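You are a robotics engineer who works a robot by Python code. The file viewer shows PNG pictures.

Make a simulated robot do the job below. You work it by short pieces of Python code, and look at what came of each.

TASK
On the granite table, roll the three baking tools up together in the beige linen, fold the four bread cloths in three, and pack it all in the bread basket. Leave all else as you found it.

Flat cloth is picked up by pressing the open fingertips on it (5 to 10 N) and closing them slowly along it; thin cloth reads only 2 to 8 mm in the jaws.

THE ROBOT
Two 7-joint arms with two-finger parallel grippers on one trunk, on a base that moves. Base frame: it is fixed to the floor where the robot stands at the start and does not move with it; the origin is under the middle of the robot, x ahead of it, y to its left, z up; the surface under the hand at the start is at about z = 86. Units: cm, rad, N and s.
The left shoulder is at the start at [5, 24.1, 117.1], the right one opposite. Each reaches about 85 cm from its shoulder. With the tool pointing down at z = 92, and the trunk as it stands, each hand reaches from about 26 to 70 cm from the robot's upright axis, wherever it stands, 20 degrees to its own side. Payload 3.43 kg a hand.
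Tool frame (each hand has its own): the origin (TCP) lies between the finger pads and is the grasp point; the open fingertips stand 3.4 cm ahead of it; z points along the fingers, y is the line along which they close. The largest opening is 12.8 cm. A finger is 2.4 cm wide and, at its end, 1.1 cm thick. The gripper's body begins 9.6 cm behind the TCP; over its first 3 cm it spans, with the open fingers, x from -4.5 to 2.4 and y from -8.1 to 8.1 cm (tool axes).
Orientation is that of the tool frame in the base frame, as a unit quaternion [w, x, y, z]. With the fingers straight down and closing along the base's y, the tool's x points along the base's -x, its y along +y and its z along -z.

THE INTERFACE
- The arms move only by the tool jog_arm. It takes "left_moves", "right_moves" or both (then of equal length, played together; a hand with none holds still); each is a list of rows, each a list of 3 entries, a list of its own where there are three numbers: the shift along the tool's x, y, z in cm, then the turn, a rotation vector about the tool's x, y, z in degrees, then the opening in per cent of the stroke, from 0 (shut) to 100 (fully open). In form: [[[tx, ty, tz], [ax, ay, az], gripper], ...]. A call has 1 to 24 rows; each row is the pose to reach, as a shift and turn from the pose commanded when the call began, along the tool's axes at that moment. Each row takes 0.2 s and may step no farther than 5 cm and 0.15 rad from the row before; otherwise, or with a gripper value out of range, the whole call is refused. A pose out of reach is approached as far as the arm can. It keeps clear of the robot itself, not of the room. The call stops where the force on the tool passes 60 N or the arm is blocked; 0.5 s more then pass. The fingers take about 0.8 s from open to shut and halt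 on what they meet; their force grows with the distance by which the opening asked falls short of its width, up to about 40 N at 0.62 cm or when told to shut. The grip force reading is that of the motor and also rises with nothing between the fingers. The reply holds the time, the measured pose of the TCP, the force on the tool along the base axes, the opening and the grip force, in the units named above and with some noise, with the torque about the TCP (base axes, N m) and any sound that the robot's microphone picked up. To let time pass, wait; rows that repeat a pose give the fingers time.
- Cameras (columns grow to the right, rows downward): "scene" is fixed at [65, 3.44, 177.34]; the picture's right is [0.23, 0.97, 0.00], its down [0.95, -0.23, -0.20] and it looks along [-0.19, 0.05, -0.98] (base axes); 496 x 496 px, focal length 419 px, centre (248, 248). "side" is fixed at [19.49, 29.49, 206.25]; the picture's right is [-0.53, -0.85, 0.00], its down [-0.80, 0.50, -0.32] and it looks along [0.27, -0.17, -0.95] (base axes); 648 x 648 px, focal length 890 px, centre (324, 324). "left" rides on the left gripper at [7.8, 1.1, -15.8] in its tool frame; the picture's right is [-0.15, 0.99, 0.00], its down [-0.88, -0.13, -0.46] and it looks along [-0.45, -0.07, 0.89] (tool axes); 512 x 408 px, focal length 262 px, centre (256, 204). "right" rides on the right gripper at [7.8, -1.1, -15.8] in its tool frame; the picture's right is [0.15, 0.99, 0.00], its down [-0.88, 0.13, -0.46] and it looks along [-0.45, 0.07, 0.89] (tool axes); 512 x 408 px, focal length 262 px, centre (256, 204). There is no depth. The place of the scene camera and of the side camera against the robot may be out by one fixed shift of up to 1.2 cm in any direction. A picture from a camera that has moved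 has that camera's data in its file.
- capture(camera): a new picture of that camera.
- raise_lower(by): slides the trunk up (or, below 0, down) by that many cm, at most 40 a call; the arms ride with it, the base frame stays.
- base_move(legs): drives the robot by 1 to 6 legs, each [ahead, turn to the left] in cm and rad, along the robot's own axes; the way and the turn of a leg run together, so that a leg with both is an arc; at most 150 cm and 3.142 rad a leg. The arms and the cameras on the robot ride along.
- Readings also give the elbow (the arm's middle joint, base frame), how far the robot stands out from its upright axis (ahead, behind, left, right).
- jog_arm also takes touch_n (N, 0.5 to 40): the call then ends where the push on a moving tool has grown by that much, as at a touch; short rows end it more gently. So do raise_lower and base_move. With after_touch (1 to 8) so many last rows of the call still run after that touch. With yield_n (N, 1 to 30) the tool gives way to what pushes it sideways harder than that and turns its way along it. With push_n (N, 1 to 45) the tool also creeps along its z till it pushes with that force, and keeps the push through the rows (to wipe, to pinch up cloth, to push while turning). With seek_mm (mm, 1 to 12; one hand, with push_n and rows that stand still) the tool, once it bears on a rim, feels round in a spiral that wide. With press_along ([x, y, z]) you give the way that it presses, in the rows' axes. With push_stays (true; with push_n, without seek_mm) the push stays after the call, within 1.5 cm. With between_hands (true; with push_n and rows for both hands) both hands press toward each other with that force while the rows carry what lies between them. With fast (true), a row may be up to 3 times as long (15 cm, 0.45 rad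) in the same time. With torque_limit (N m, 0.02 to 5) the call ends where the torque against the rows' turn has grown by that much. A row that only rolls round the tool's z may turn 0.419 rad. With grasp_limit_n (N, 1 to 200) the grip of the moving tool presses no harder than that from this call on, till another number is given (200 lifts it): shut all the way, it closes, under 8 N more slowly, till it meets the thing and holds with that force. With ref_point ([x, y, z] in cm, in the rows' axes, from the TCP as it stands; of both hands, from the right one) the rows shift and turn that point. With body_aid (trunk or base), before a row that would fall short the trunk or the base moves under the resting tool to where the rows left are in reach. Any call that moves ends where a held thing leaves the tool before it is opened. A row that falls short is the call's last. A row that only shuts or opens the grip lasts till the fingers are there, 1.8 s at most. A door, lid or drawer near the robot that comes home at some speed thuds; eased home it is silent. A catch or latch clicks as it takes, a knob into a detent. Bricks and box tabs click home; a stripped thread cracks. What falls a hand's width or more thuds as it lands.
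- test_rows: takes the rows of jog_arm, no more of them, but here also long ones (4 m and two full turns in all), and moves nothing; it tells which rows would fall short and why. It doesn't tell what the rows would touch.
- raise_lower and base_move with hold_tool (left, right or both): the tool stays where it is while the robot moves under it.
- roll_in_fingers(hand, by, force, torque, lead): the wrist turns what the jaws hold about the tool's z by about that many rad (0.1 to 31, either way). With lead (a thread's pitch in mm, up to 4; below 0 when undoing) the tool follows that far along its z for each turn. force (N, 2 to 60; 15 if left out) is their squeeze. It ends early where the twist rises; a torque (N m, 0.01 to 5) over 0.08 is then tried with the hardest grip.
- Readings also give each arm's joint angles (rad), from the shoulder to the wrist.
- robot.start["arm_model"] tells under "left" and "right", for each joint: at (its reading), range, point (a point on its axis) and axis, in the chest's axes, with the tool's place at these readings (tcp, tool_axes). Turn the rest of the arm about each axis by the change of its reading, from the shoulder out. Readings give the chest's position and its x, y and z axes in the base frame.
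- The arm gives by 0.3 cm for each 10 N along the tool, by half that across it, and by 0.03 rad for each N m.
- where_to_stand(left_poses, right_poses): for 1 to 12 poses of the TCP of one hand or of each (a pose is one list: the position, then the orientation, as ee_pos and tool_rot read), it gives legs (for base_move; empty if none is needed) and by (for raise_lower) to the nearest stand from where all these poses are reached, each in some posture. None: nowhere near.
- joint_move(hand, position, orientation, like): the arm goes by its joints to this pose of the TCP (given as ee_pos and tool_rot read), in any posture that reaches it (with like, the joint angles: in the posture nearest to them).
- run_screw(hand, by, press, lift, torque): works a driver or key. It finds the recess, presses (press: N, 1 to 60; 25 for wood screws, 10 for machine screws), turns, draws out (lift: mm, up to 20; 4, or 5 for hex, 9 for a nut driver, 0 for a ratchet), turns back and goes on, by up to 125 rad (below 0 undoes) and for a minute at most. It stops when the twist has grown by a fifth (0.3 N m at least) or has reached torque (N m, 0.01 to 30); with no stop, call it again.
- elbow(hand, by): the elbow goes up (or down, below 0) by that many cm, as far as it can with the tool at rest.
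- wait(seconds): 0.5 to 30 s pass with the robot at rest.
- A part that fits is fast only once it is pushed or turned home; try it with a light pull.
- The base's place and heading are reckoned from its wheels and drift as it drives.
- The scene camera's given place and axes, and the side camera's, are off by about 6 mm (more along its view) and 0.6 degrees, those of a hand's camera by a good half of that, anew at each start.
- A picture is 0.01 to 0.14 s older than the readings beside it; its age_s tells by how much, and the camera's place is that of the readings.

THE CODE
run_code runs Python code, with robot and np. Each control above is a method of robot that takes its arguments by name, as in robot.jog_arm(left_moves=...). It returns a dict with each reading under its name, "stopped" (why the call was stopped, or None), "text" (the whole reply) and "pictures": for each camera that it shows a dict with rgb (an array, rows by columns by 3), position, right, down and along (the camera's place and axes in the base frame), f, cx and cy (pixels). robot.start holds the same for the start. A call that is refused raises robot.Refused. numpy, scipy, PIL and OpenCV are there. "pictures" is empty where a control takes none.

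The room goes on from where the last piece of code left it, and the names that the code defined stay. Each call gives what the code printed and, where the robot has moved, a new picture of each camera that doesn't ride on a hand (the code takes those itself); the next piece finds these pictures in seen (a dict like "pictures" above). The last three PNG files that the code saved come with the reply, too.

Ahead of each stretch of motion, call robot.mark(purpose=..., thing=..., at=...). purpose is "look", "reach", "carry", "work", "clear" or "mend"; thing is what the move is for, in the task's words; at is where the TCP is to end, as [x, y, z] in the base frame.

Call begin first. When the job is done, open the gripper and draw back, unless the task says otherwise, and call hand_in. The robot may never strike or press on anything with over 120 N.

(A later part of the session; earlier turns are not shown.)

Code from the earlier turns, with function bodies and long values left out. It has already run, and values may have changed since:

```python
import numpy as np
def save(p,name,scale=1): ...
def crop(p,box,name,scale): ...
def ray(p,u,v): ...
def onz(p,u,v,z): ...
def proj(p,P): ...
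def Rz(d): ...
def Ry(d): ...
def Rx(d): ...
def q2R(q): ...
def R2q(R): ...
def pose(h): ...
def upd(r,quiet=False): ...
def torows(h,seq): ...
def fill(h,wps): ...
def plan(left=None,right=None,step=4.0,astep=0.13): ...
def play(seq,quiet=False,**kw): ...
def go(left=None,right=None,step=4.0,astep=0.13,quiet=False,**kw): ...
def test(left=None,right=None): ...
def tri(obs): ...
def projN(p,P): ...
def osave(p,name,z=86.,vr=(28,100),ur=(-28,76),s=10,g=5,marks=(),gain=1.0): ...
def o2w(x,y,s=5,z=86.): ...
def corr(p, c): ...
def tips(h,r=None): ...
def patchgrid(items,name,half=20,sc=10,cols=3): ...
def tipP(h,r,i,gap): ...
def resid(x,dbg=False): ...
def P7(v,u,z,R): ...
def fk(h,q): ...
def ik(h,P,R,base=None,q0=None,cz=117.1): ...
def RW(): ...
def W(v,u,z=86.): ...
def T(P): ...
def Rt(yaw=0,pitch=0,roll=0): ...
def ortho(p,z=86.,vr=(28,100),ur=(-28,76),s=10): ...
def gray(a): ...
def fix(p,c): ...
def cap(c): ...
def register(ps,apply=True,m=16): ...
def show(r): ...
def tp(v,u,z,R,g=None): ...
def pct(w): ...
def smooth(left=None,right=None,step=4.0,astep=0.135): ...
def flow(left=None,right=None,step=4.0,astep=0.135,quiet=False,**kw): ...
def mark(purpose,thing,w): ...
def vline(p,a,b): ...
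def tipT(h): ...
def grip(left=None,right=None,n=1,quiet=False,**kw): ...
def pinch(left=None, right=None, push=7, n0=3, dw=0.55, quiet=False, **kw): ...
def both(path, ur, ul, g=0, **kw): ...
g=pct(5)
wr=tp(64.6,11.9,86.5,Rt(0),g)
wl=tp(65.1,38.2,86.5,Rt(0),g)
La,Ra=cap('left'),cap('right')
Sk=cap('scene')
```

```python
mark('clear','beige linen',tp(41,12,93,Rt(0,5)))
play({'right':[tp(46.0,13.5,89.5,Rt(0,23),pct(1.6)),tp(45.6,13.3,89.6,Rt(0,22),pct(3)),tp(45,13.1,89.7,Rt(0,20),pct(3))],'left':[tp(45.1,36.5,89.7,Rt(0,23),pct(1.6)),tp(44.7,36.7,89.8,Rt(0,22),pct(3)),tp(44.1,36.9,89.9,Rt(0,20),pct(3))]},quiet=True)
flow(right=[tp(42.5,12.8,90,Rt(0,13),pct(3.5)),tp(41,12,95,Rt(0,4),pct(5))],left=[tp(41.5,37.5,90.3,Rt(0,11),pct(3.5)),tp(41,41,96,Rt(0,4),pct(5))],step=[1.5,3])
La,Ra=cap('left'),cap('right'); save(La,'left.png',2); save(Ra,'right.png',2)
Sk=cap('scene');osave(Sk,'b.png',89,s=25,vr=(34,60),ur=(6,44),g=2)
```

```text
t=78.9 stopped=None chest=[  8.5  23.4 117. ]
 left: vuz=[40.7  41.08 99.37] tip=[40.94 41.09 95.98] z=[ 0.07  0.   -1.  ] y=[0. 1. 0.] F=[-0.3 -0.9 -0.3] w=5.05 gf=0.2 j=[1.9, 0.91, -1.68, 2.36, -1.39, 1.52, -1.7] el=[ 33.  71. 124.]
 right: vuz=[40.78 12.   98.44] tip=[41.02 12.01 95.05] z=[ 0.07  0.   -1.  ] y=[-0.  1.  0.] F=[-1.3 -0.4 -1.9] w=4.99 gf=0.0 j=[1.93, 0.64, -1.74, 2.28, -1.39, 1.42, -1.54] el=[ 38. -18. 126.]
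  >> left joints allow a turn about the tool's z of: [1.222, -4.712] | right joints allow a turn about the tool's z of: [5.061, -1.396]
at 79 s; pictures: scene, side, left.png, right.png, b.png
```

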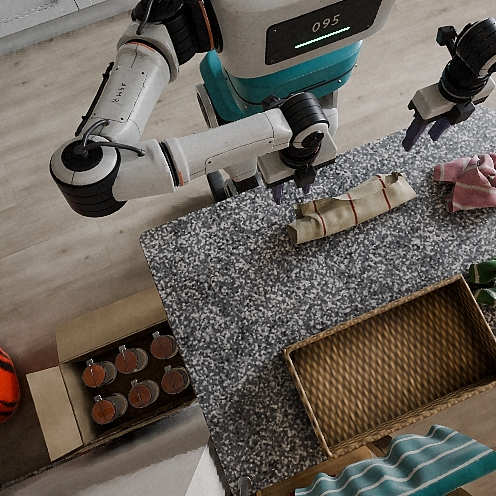

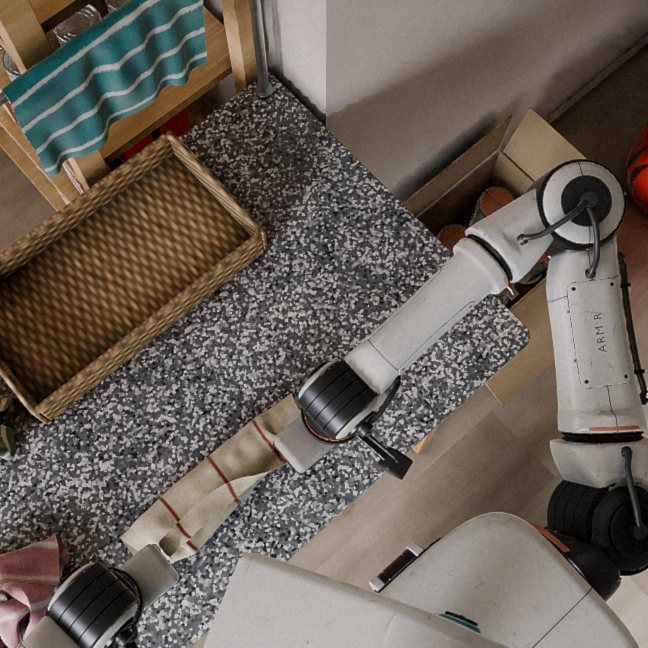

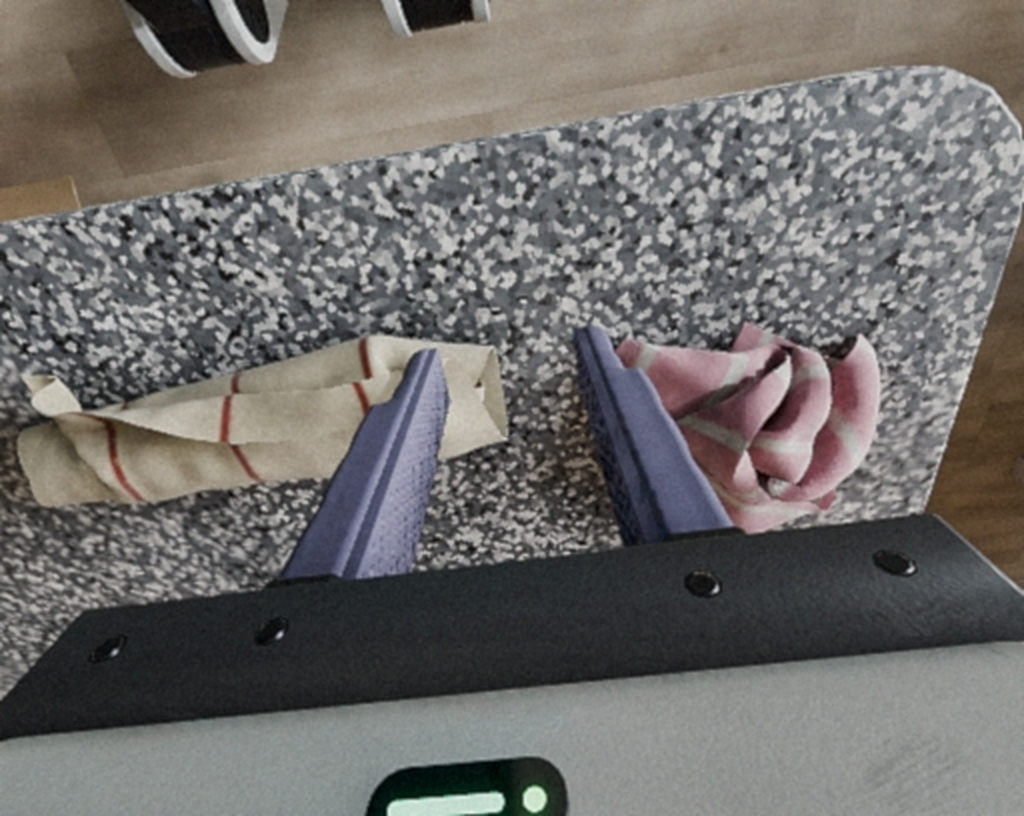

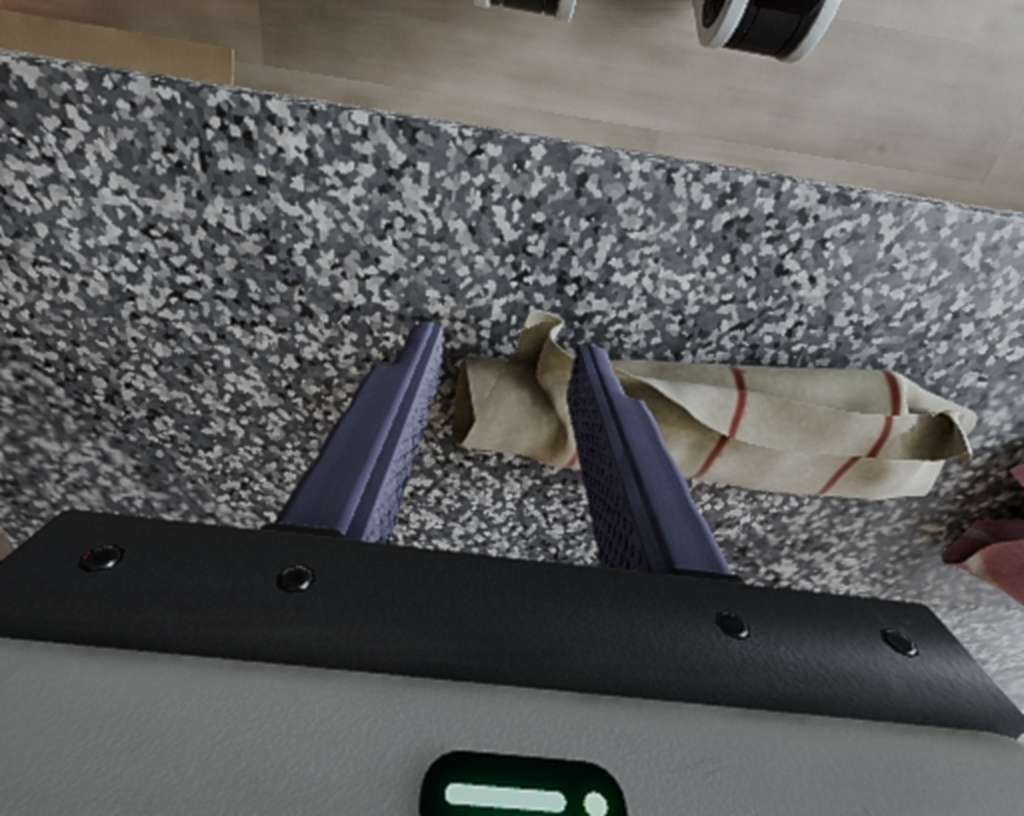

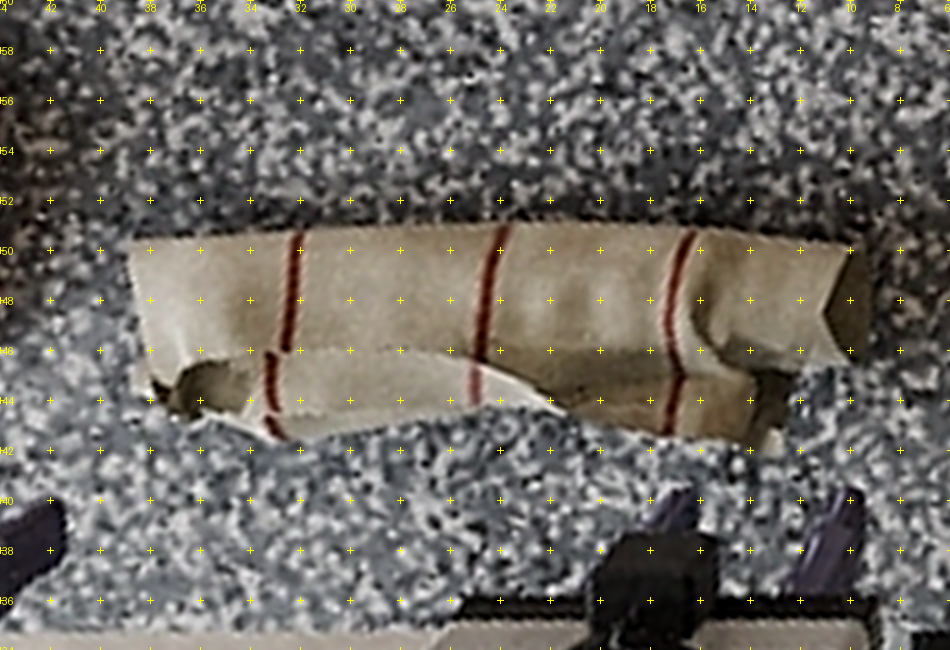

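```python
Dk=cap('side')
def o2p(p,v,u,z): return (p,*proj(p,W(v,u,z)))
for n,o in dict(hemL=[o2p(Sk,46,33.2,89),(Ra,872/2,457/2),(Dk,177.5,524)],hemM=[o2p(Sk,45.4,25,89),(Ra,733/2,437/2),(La,225/2,442/2),(Dk,226,484)]).items():
    X,e=tri(o);print(n,T(X).round(1),e)
osave(Dk,'a.png',89,s=25,vr=(34,60),ur=(6,44),g=2)
crop(Ra,(215,140,500,265),'b.png',4.5)
crop(La,(0,150,270,265),'c.png',4.5)
```

```text
hemL [46.1 32.7 90.1] [array([-0.3, -0.5]), array([-0.6, -0.2]), array([-1. , -0.3])]
hemM [45.8 24.6 90.5] [array([ 0.5, -0.1]), array([-0., -0.]), array([ 0.5, -0.1]), array([ 1. , -0.5])]
at 79 s; pictures: a.png, b.png, c.png
```

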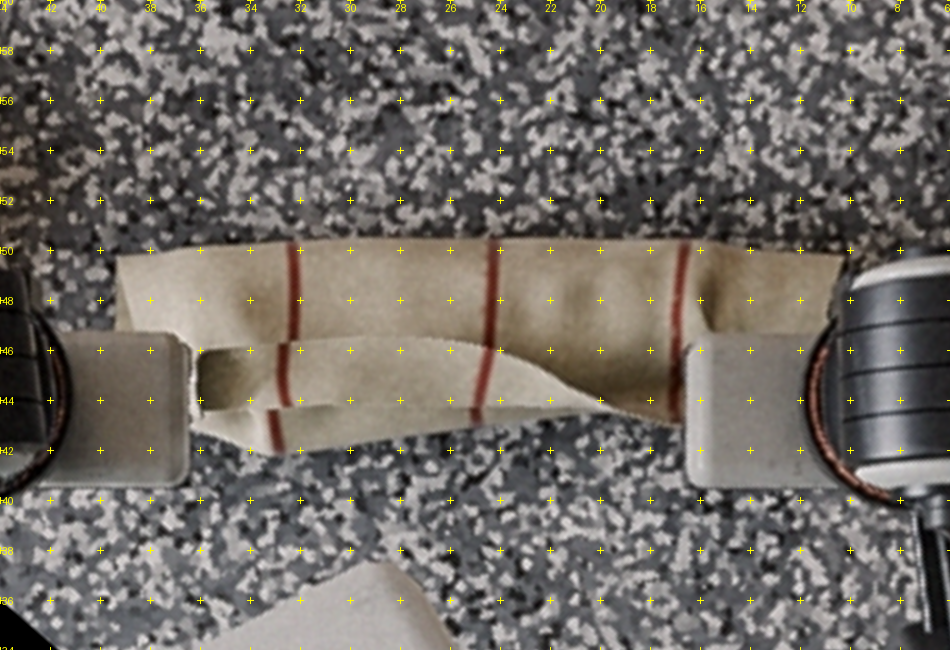

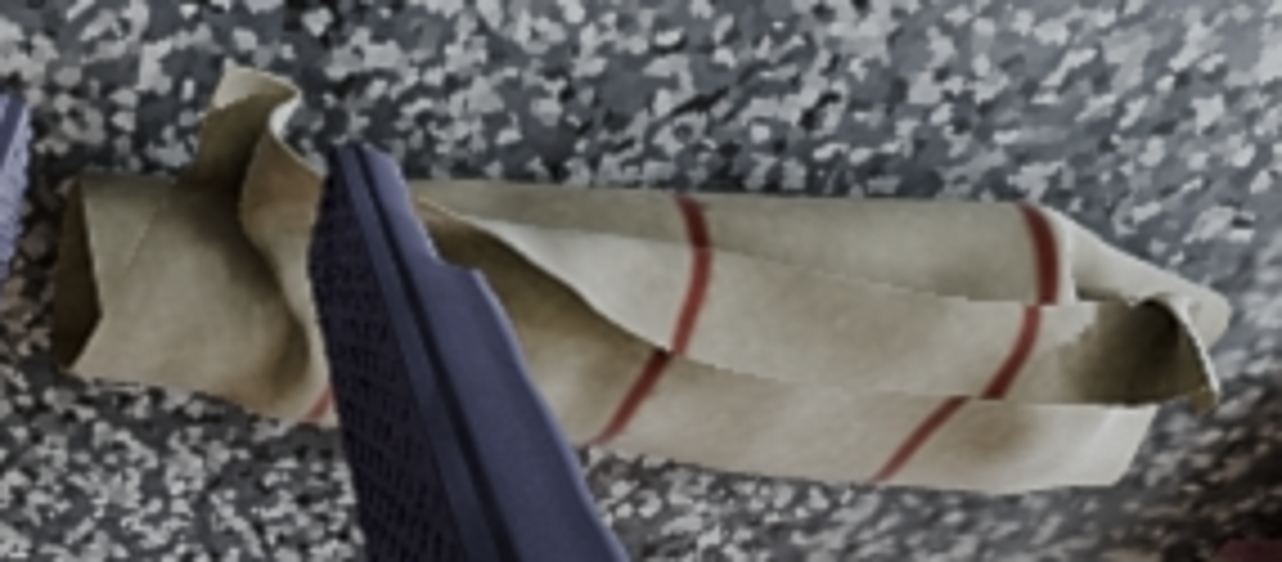

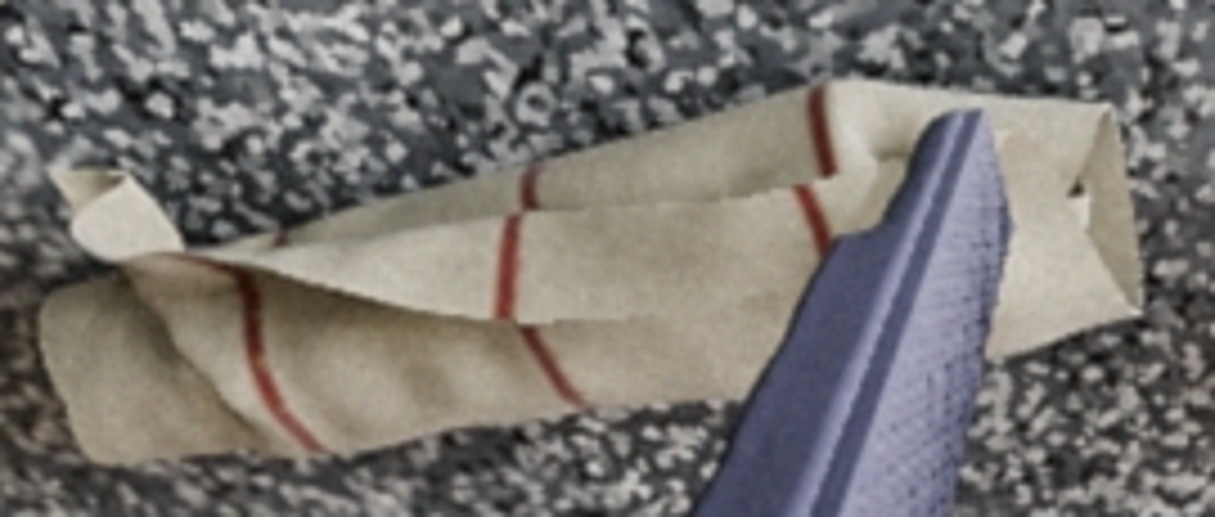

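```python
def onu(p,x,y,u):
    o=T(p['position']);d=RW().T@ray(p,x,y);return (o+d*(u-o[1])/d[1]).round(1)
print([onu(Ra,215+x/4.5,140+y/4.5,u).tolist() for x,y,u in[(1025,205,32.9),(1048,250,32.9),(1048,303,33.0),(1030,307,32.6),(990,397,32.7),(960,397,32.3),(920,435,32.3),(880,480,32.4)]])
print([onu(La,x/4.5,150+y/4.5,u).tolist() for x,y,u in[(530,165,24.9),(527,208,24.9),(515,213,24.9),(503,318,24.6),(527,327,24.5),(583,405,24.4)]])
print([onu(La,x/4.5,150+y/4.5,u).tolist() for x,y,u in[(195,257,17.1),(245,275,17.1),(255,350,17.0),(280,405,16.9),(320,450,16.8)]])
RL=lambda p=0:Rt(90,p,-15); RR=lambda p=0:Rt(-90,p,15)
test(right=[tp(52,17,97,RR()),tp(53.3,19,89.8,RR()),tp(47.5,19,86.5,RR()),tp(60,15,97,RR(15)),tp(85,12,96,RR(35)),tp(85,12,89,RR(35))],left=[tp(52,36,97,RL()),tp(54,31.5,89.8,RL()),tp(46.5,31.5,86.5,RL()),tp(60,27.5,97,RL(15)),tp(85,24.5,96,RL(35)),tp(85,24.5,89,RL(35))])
```

```text
[[42.0, 32.9, 87.7], [42.6, 32.9, 89.0], [43.6, 33.0, 89.7], [43.7, 32.6, 89.8], [46.1, 32.7, 90.0], [46.5, 32.3, 89.7], [48.1, 32.3, 89.2], [50.0, 32.4, 88.7]]
[[43.1, 24.9, 87.5], [43.8, 24.9, 88.4], [43.7, 24.9, 88.9], [45.6, 24.6, 90.7], [46.4, 24.5, 89.9], [49.5, 24.4, 89.2]]
[[43.3, 17.1, 89.6], [44.5, 17.1, 88.6], [46.2, 17.0, 89.5], [47.9, 16.9, 89.7], [49.7, 16.8, 89.4]]
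every row is in reach
at 79 s; pictures: scene, side
```

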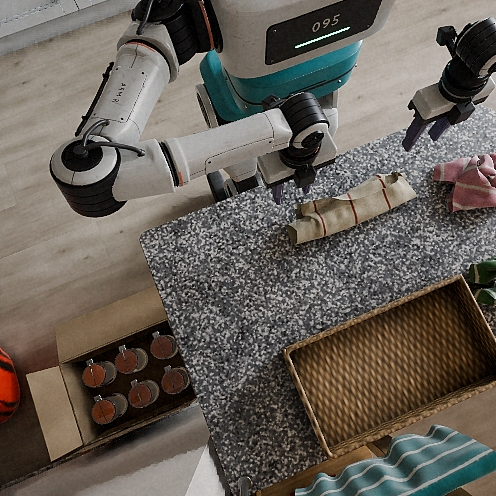

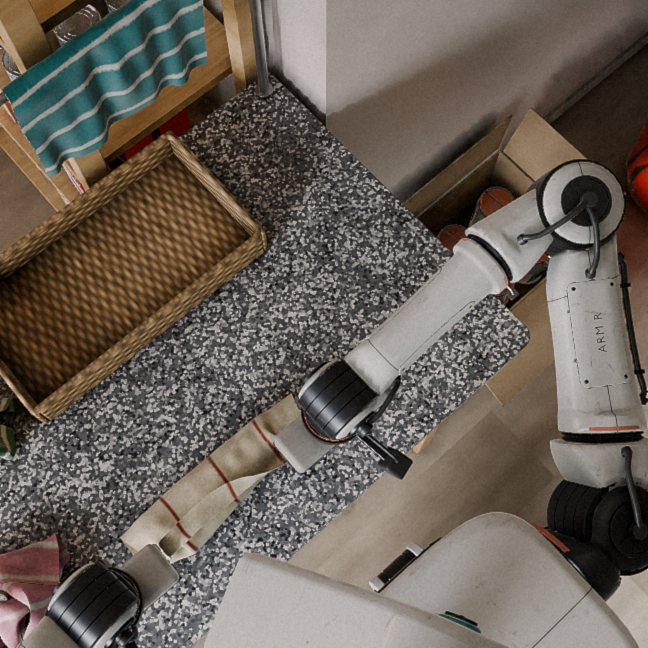

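```python
gl,gr=pct(10.8),pct(8.4)
mark('reach','beige linen roll',tp(52.5,19,90.2,RR()))
flow(right=[tp(46,14,97.5,Rt(-50,0,8),pct(7)),tp(52.3,18.6,93,RR(),gr),tp(52.3,19,90.3,RR(),gr)],left=[tp(47,38,98,Rt(50,0,-8),pct(8)),tp(54,31.2,93,RL(),gl),tp(54,30.7,89.85,RL(),gl)],step=[4,4,1.8],quiet=True)
mark('work','beige linen roll',tp(47.1,19,86.5,RR()))
flow(right=[tp(50,19,90.2,RR()),tp(48,19,89.6,RR()),tp(47.1,19,88.6,RR())],left=[tp(50.5,30.7,89.9,RL()),tp(48,30.7,89.9,RL()),tp(46.6,30.7,89.2,RL())],step=1.0)
La,Ra=cap('left'),cap('right'); save(La,'left.png',2); save(Ra,'right.png',2)
```

```text
t=84.5 stopped=None chest=[  8.5  23.4 117. ]
 left: vuz=[46.66 31.59 92.74] tip=[46.66 30.71 89.46] z=[-0.   -0.26 -0.97] y=[-1.  0.  0.] F=[ 4.2 -0.1  2.8] w=10.73 gf=0.1 j=[1.77, 0.7, -1.85, 2.07, -1.44, 1.11, -0.24] el=[ 38.  66. 122.]
 right: vuz=[47.07 18.09 91.88] tip=[47.07 18.98 88.6 ] z=[-0.    0.26 -0.97] y=[ 1. -0. -0.] F=[ 2.4  0.3 -0.6] w=8.41 gf=0.1 j=[1.79, 0.58, -1.9, 2.01, -1.43, 1.05, -0.21] el=[ 40. -16. 122.]
  >> left joints allow a turn about the tool's z of: [2.618, -3.665] | right joints allow a turn about the tool's z of: [3.665, -2.793]
at 85 s; pictures: scene, side, left.png, right.png
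```

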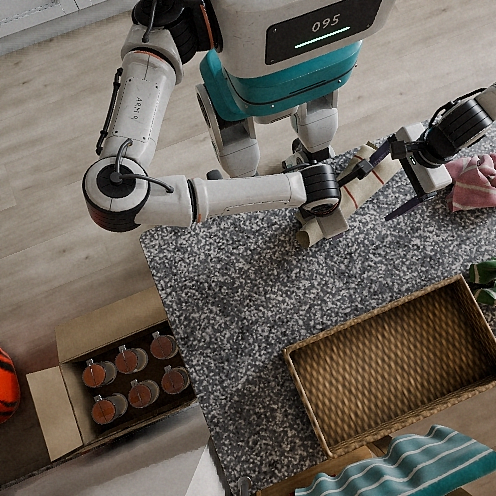

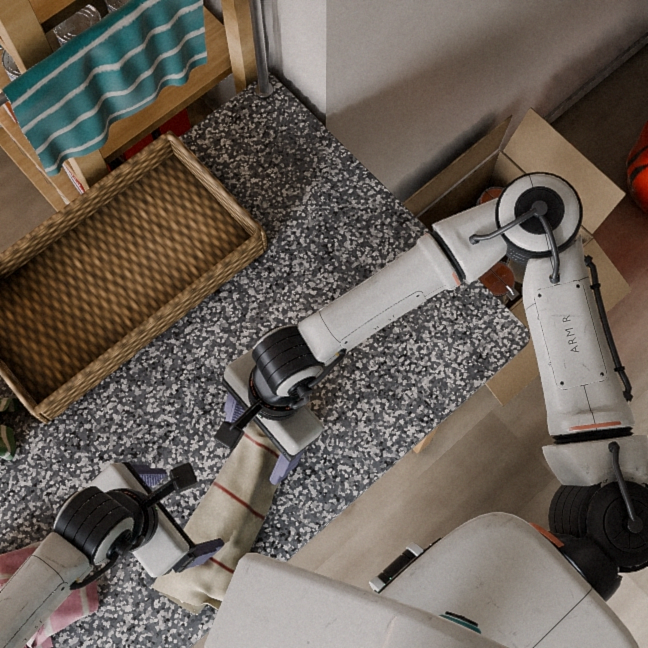

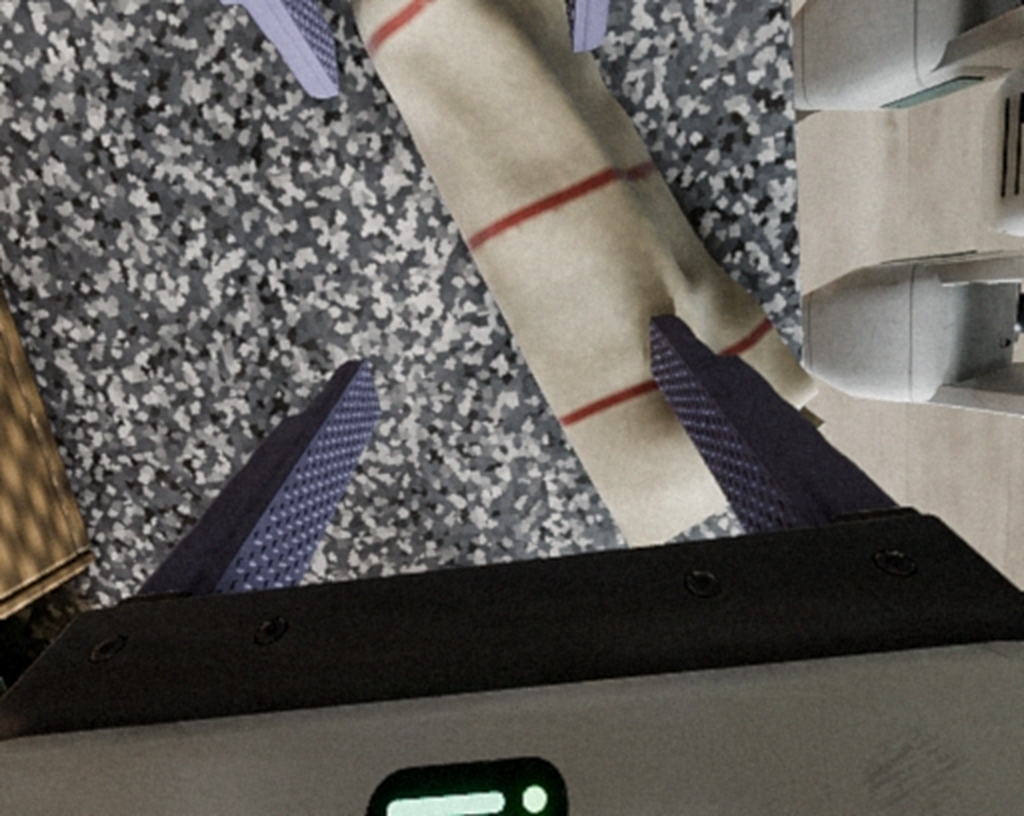

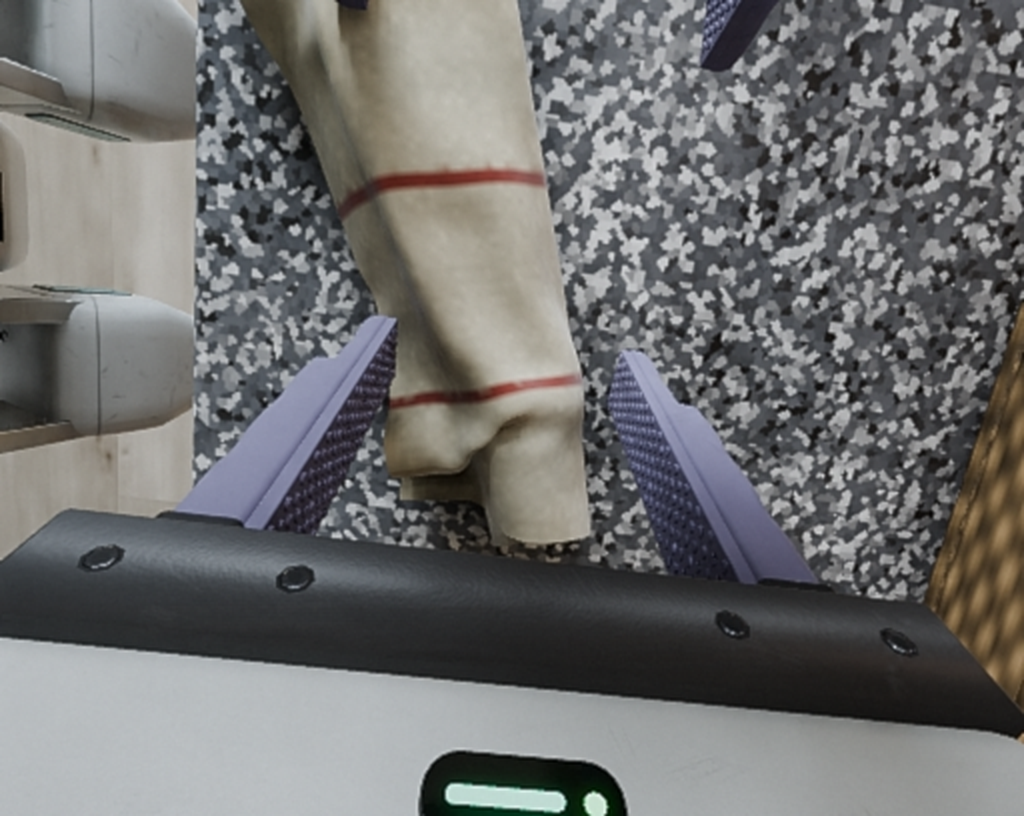

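```python
Dk=cap('side')
osave(Dk,'a.png',89,s=25,vr=(30,56),ur=(6,44),g=2)
osave(La,'b.png',89,s=25,vr=(30,56),ur=(6,44),g=2)
osave(Ra,'c.png',89,s=25,vr=(30,56),ur=(6,44),g=2)
```

```text
at 85 s; pictures: a.png, b.png, c.png
```

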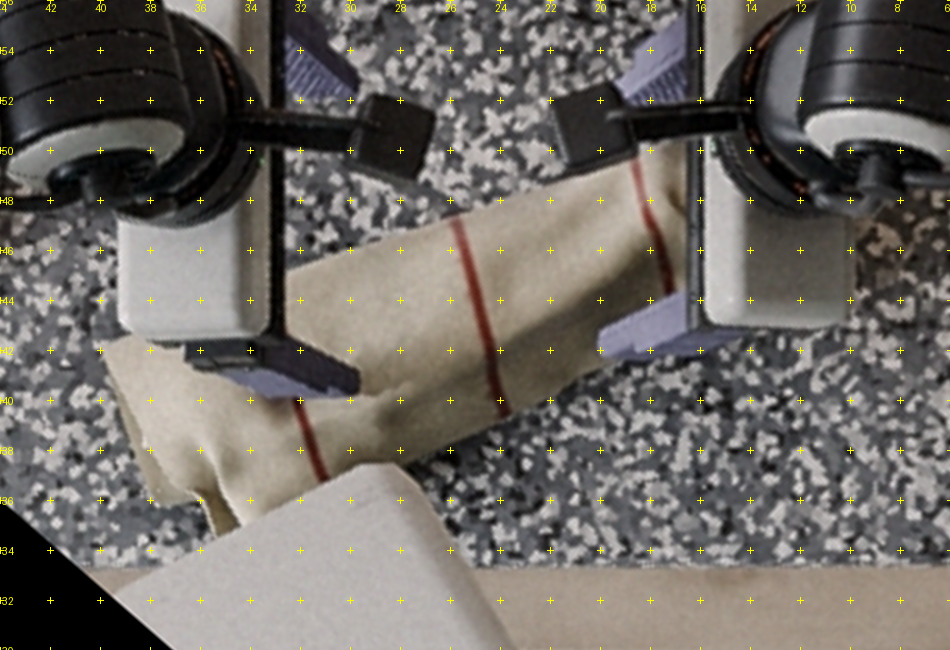

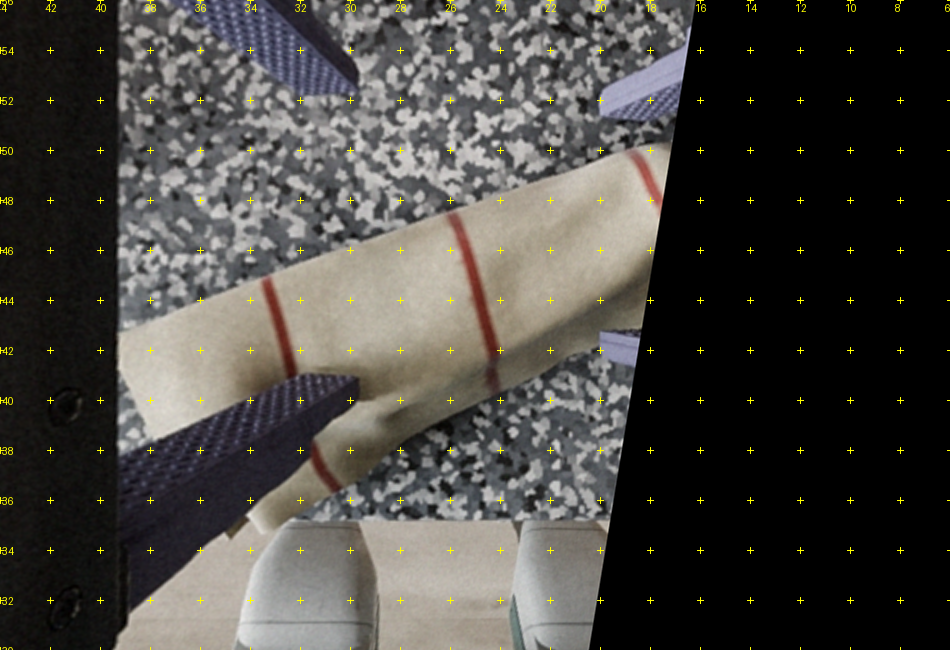

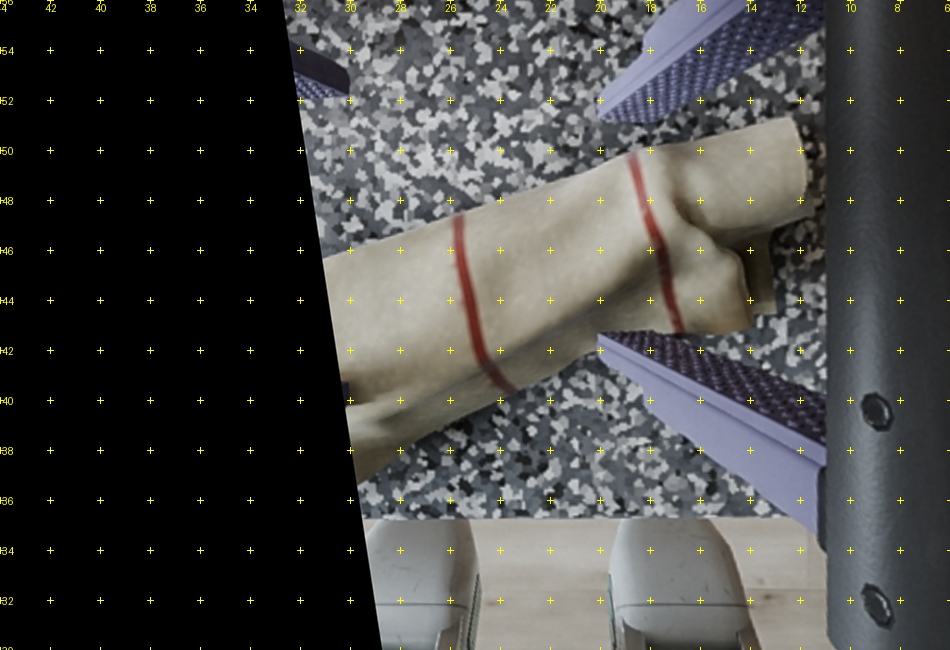

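```python
A=18.7; RLa=Rz(A)@RL(); RRa=Rz(A)@RR(); gl,gr=pct(9.8),pct(8.0)
mark('reach','beige linen roll',tp(46.9,19.1,86.55,RRa))
flow(right=[tp(47,19,88.6,Rz(3)@RR()),tp(46.9,19.1,88.4,RRa,gr),tp(46.9,19.1,87.4,RRa),tp(46.9,19.1,86.55,RRa)],
     left=[tp(46.6,30.7,91.2,Rz(3)@RL()),tp(42,31,91.2,RLa,gl),tp(41.9,31,88.5,RLa),tp(41.9,31,86.55,RLa)],step=[1.5,2.5,1.5,1.2],quiet=True)
grip(left=0,right=0,n=3,grasp_limit_n=10)
La,Ra=cap('left'),cap('right'); save(La,'left.png',2); save(Ra,'right.png',2)
```

```text
t=90.2 stopped=None chest=[  8.5  23.4 117.3]
 left: vuz=[41.65 31.87 89.67] tip=[41.94 31.03 86.39] z=[ 0.09 -0.25 -0.97] y=[-0.94 -0.33  0.  ] F=[2.3 0.7 1.8] w=6.06 gf=9.1 j=[1.73, 0.73, -1.93, 2.31, -1.75, 1.06, 0.38] el=[ 38.  67. 120.]
 right: vuz=[47.13 18.28 89.91] tip=[46.85 19.11 86.63] z=[-0.08  0.24 -0.97] y=[ 0.95  0.32 -0.  ] F=[-2.5 -2.5  4.3] w=4.81 gf=6.6 j=[1.71, 0.55, -1.88, 1.92, -1.38, 1.09, -0.62] el=[ 41. -15. 120.]
  >> left joints allow a turn about the tool's z of: [3.316, -2.618] | right joints allow a turn about the tool's z of: [4.014, -2.269]
at 90 s; pictures: scene, side, left.png, right.png
```

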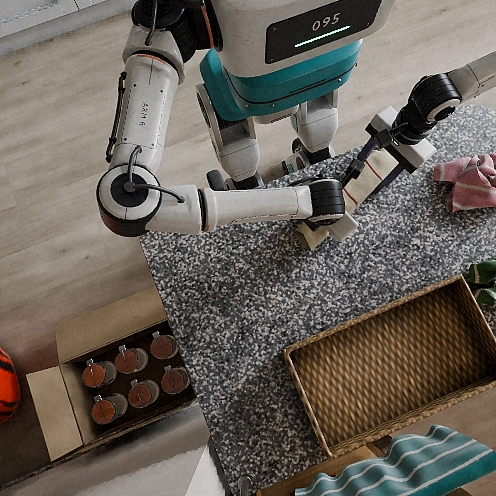

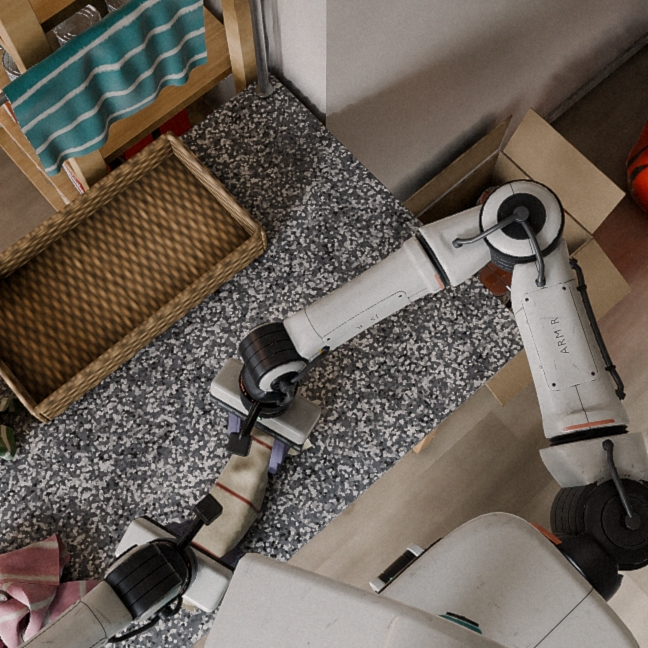

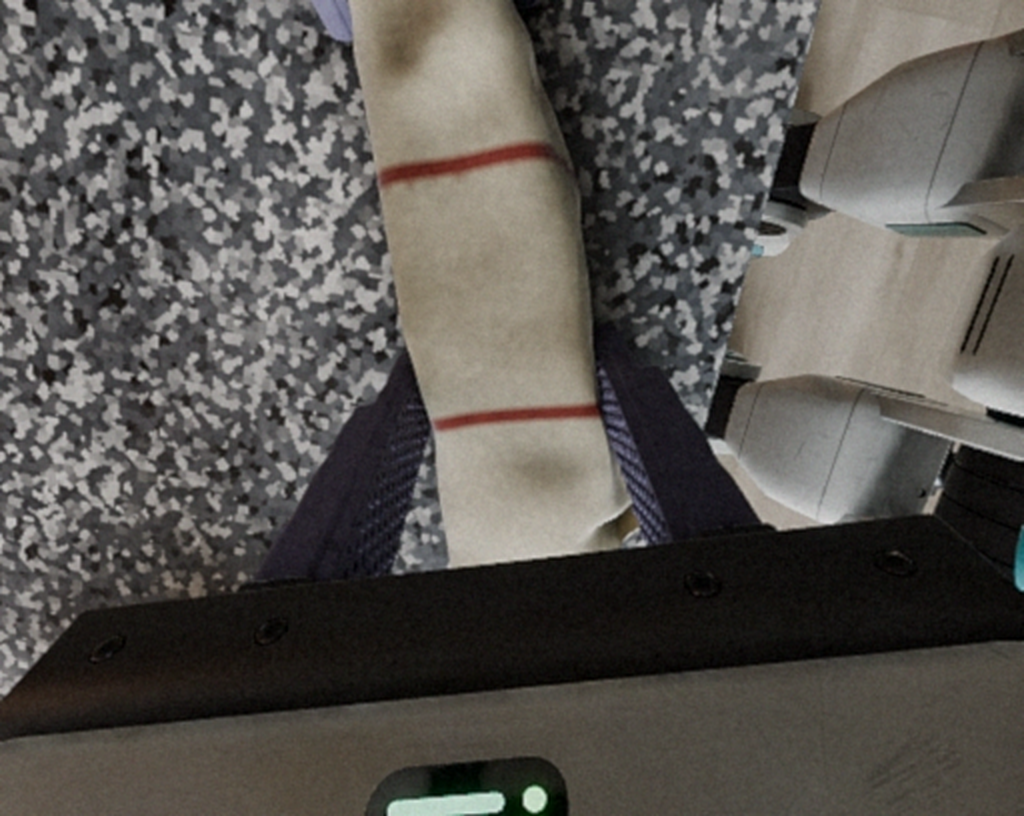

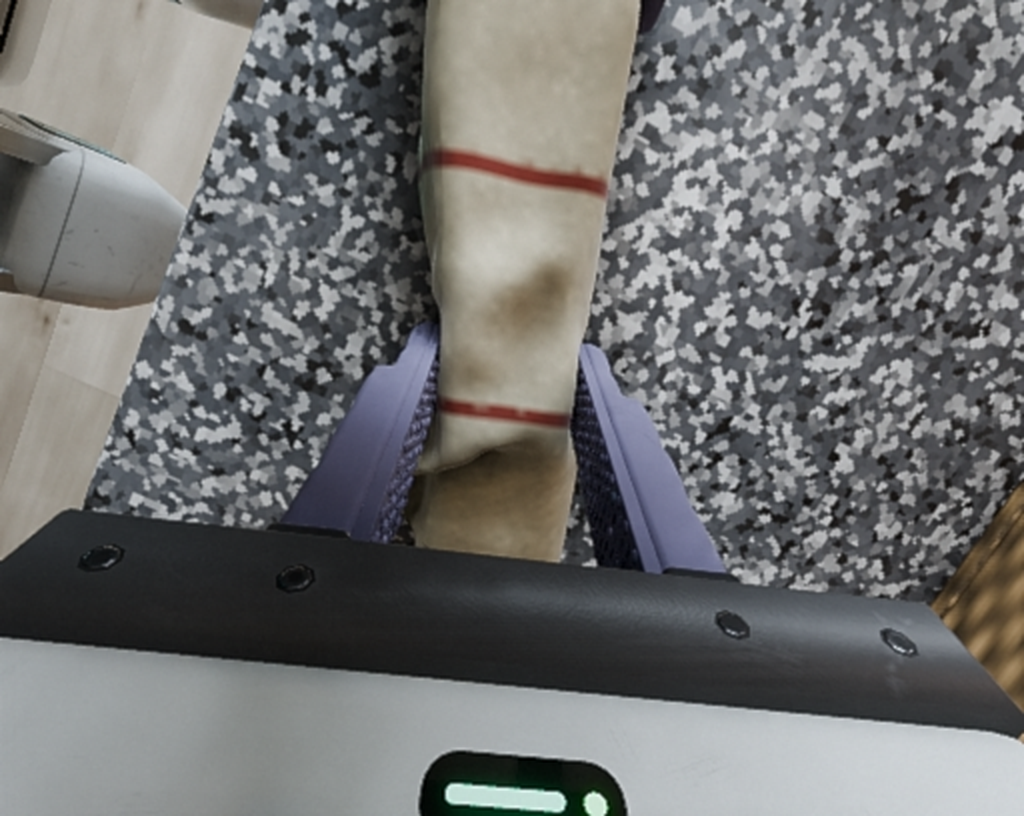

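```python
def rigid(frames,C0=None,g=None):
    # frames: (v,u,z,Rtable) for the midpoint of the two fingertips
    tl,tr=tipT('left'),tipT('right'); C0=(tl+tr)/2 if C0 is None else C0; out={}
    for h,t in(('left',tl),('right',tr)):
        Rh=RW().T@pose(h)[1]; out[h]=[tp(*(np.array(f[:3])+f[3]@(t-C0)),RW()@f[3]@Rh,g) for f in frames]
    return out
M=lambda p,a:Ry(-p)@Rz(a)
fr=rigid([(44.8,25,88.5,M(0,0)),(48,24,93,M(3,-5)),(61,20,97,M(16,-A)),(79,18,97.5,M(30,-A)),(85,17.9,94,M(35,-A)),(85.3,17.9,90.6,M(35,-A))])
test(**fr)
mark('carry','beige linen roll',fr['right'][-1])
flow(**fr,step=[1.5,3,3.5,3.5,3,1.7])
La,Ra=cap('left'),cap('right'); save(La,'left.png',2); save(Ra,'right.png',2)
```

```text
every row is in reach
t=94.2 stopped=None chest=[  8.5  23.4 117.1]
 left: vuz=[83.02 24.75 92.84] tip=[84.9  23.84 90.15] z=[ 0.55 -0.27 -0.79] y=[-0.82 -0.01 -0.57] F=[ 2.6 -1.2  0.3] w=5.89 gf=9.7 j=[1.52, 0.04, -1.73, 0.65, -1.61, 0.79, -0.97] el=[ 45.  47. 115.]
 right: vuz=[83.68 10.29 93.61] tip=[85.58 11.16 90.93] z=[ 0.56  0.26 -0.79] y=[0.82 0.   0.58] F=[-1.7 -0.4 -2.1] w=4.7 gf=8.3 j=[1.56, 0.31, -1.76, 0.82, -1.51, 0.76, -1.12] el=[ 44.  -8. 116.]
  >> left joints allow a turn about the tool's z of: [1.92, -4.014] | right joints allow a turn about the tool's z of: [4.189, -1.745]
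at 95 s; pictures: scene, side, left.png, right.png
```

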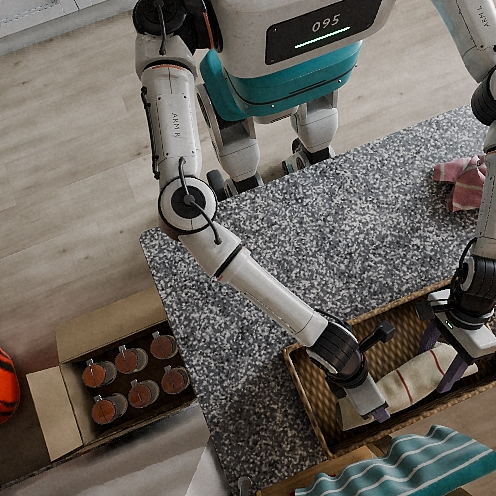

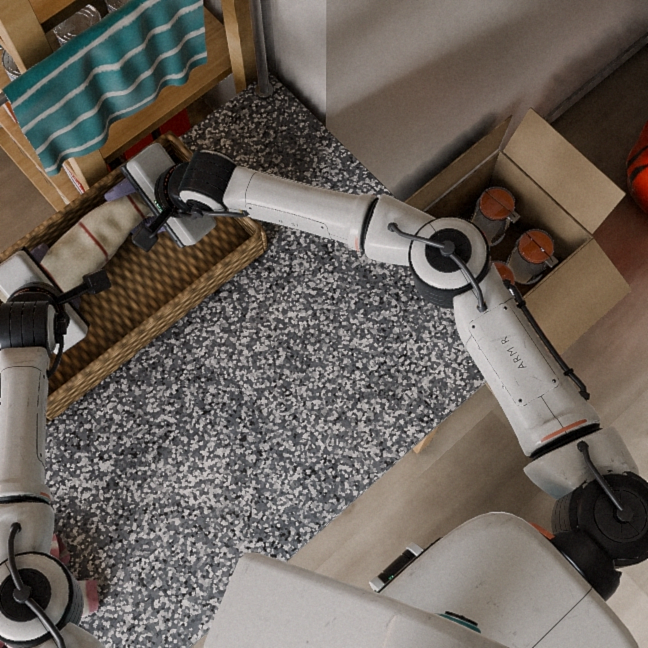

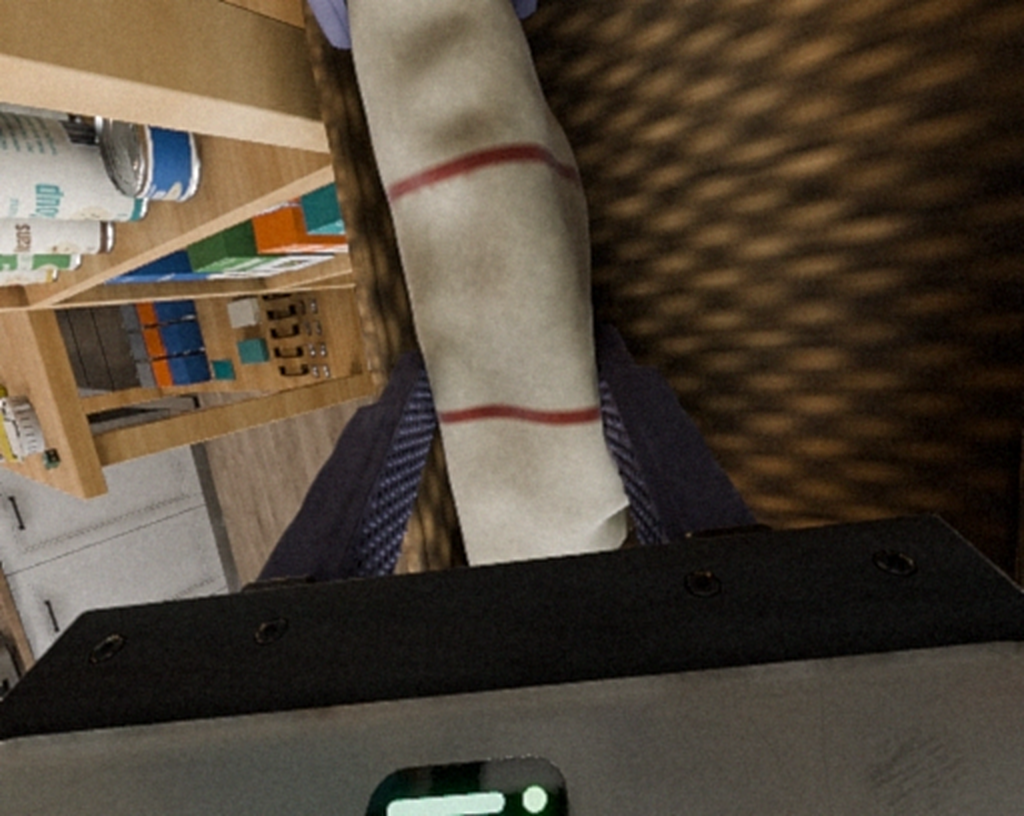

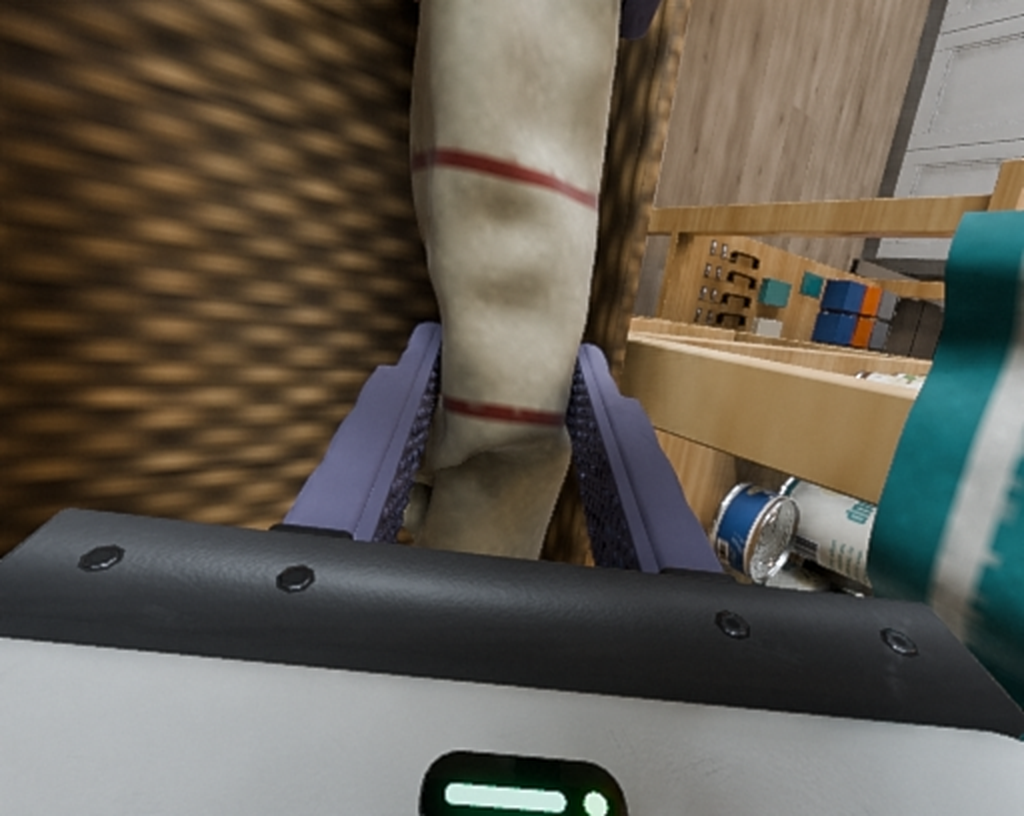

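```python
tl,tr=tipT('left'),tipT('right'); Rl,Rr=pose('left')[1],pose('right')[1]
mark('carry','beige linen roll',tp(tr[0],tr[1],89.2,Rr))
seq={'left':[tp(tl[0]+.2*s,tl[1],tl[2]-1.0*s,Rl,0) for s in(.25,.5,.75,1)],'right':[tp(tr[0]-.2*s,tr[1],tr[2]-1.7*s,Rr,0) for s in(.25,.5,.75,1)]}
play(seq,touch_n=5)
tl,tr=tipT('left'),tipT('right')
mark('clear','beige linen roll',tp(79,8,99,Rt(-80,22,12)))
up=np.array([0.41,0,0.29])  # keep the lower finger where it is while opening
play({'left':[tp(*(tl+up*k),Rl,pct(5.9+k)) for k in(.6,1.2,1.2)],'right':[tp(*(tr+up*k),Rr,pct(4.7+k)) for k in(.6,1.2,1.2)]},quiet=True)
tl,tr=tipT('left'),tipT('right')
flow(left=[tp(tl[0]-2.6,tl[1]+.6,tl[2]+2.6,RL(30),pct(8)),tp(79,27,99,RL(22),pct(8))],right=[tp(tr[0]-2.4,tr[1]-.6,tr[2]+2.6,RR(30),pct(7)),tp(79,8,99,RR(22),pct(7))],step=[1.3,3])
La,Ra=cap('left'),cap('right'); save(La,'left.png',2); save(Ra,'right.png',2)
```

```text
t=96.5 stopped=stopped in row 4 (left hand): the force on the tool changed by as much as was asked; the commanded pose now lies on the row's line, as far along as the tool got chest=[  8.5  23.4 117.1]
 left: vuz=[83.16 24.72 92.03] tip=[85.05 23.81 89.35] z=[ 0.56 -0.27 -0.79] y=[-0.82 -0.   -0.58] F=[ 0.4 -0.5  2.3] w=4.84 gf=3.5 j=[1.51, 0.03, -1.73, 0.63, -1.61, 0.77, -0.98] el=[ 44.  46. 115.]
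 right: vuz=[83.48 10.29 91.99] tip=[85.37 11.16 89.31] z=[ 0.56  0.26 -0.79] y=[ 0.82 -0.    0.58] F=[ 0.5 -0.4 -1.6] w=4.67 gf=7.8 j=[1.54, 0.31, -1.77, 0.83, -1.52, 0.74, -1.11] el=[ 43.  -8. 116.]
  >> left joints allow a turn about the tool's z of: [1.92, -4.014] | right joints allow a turn about the tool's z of: [4.189, -1.745] | stopped in row 4 (left hand): the force on the tool changed by as much as was asked; the commanded pose now lies on the row's line, as far along as the tool got
t=99.1 stopped=None chest=[  8.5  23.4 117.1]
 left: vuz=[ 77.76  27.87 101.94] tip=[79.01 26.99 98.9 ] z=[ 0.37 -0.26 -0.89] y=[-0.93 -0.   -0.38] F=[ 3.7 -0.6  0.9] w=7.97 gf=0.1 j=[1.71, 0.17, -1.64, 0.83, -1.46, 1.16, -0.96] el=[ 44.  51. 121.]
 right: vuz=[ 77.8    7.04 102.02] tip=[79.04  7.91 98.98] z=[ 0.37  0.26 -0.89] y=[0.93 0.   0.38] F=[2.2 0.3 1.6] w=6.99 gf=0.1 j=[1.74, 0.43, -1.7, 0.95, -1.36, 1.15, -1.13] el=[ 42. -12. 122.]
  >> left joints allow a turn about the tool's z of: [1.92, -4.014] | right joints allow a turn about the tool's z of: [4.189, -1.745]
at 99 s; pictures: scene, side, left.png, right.png
```

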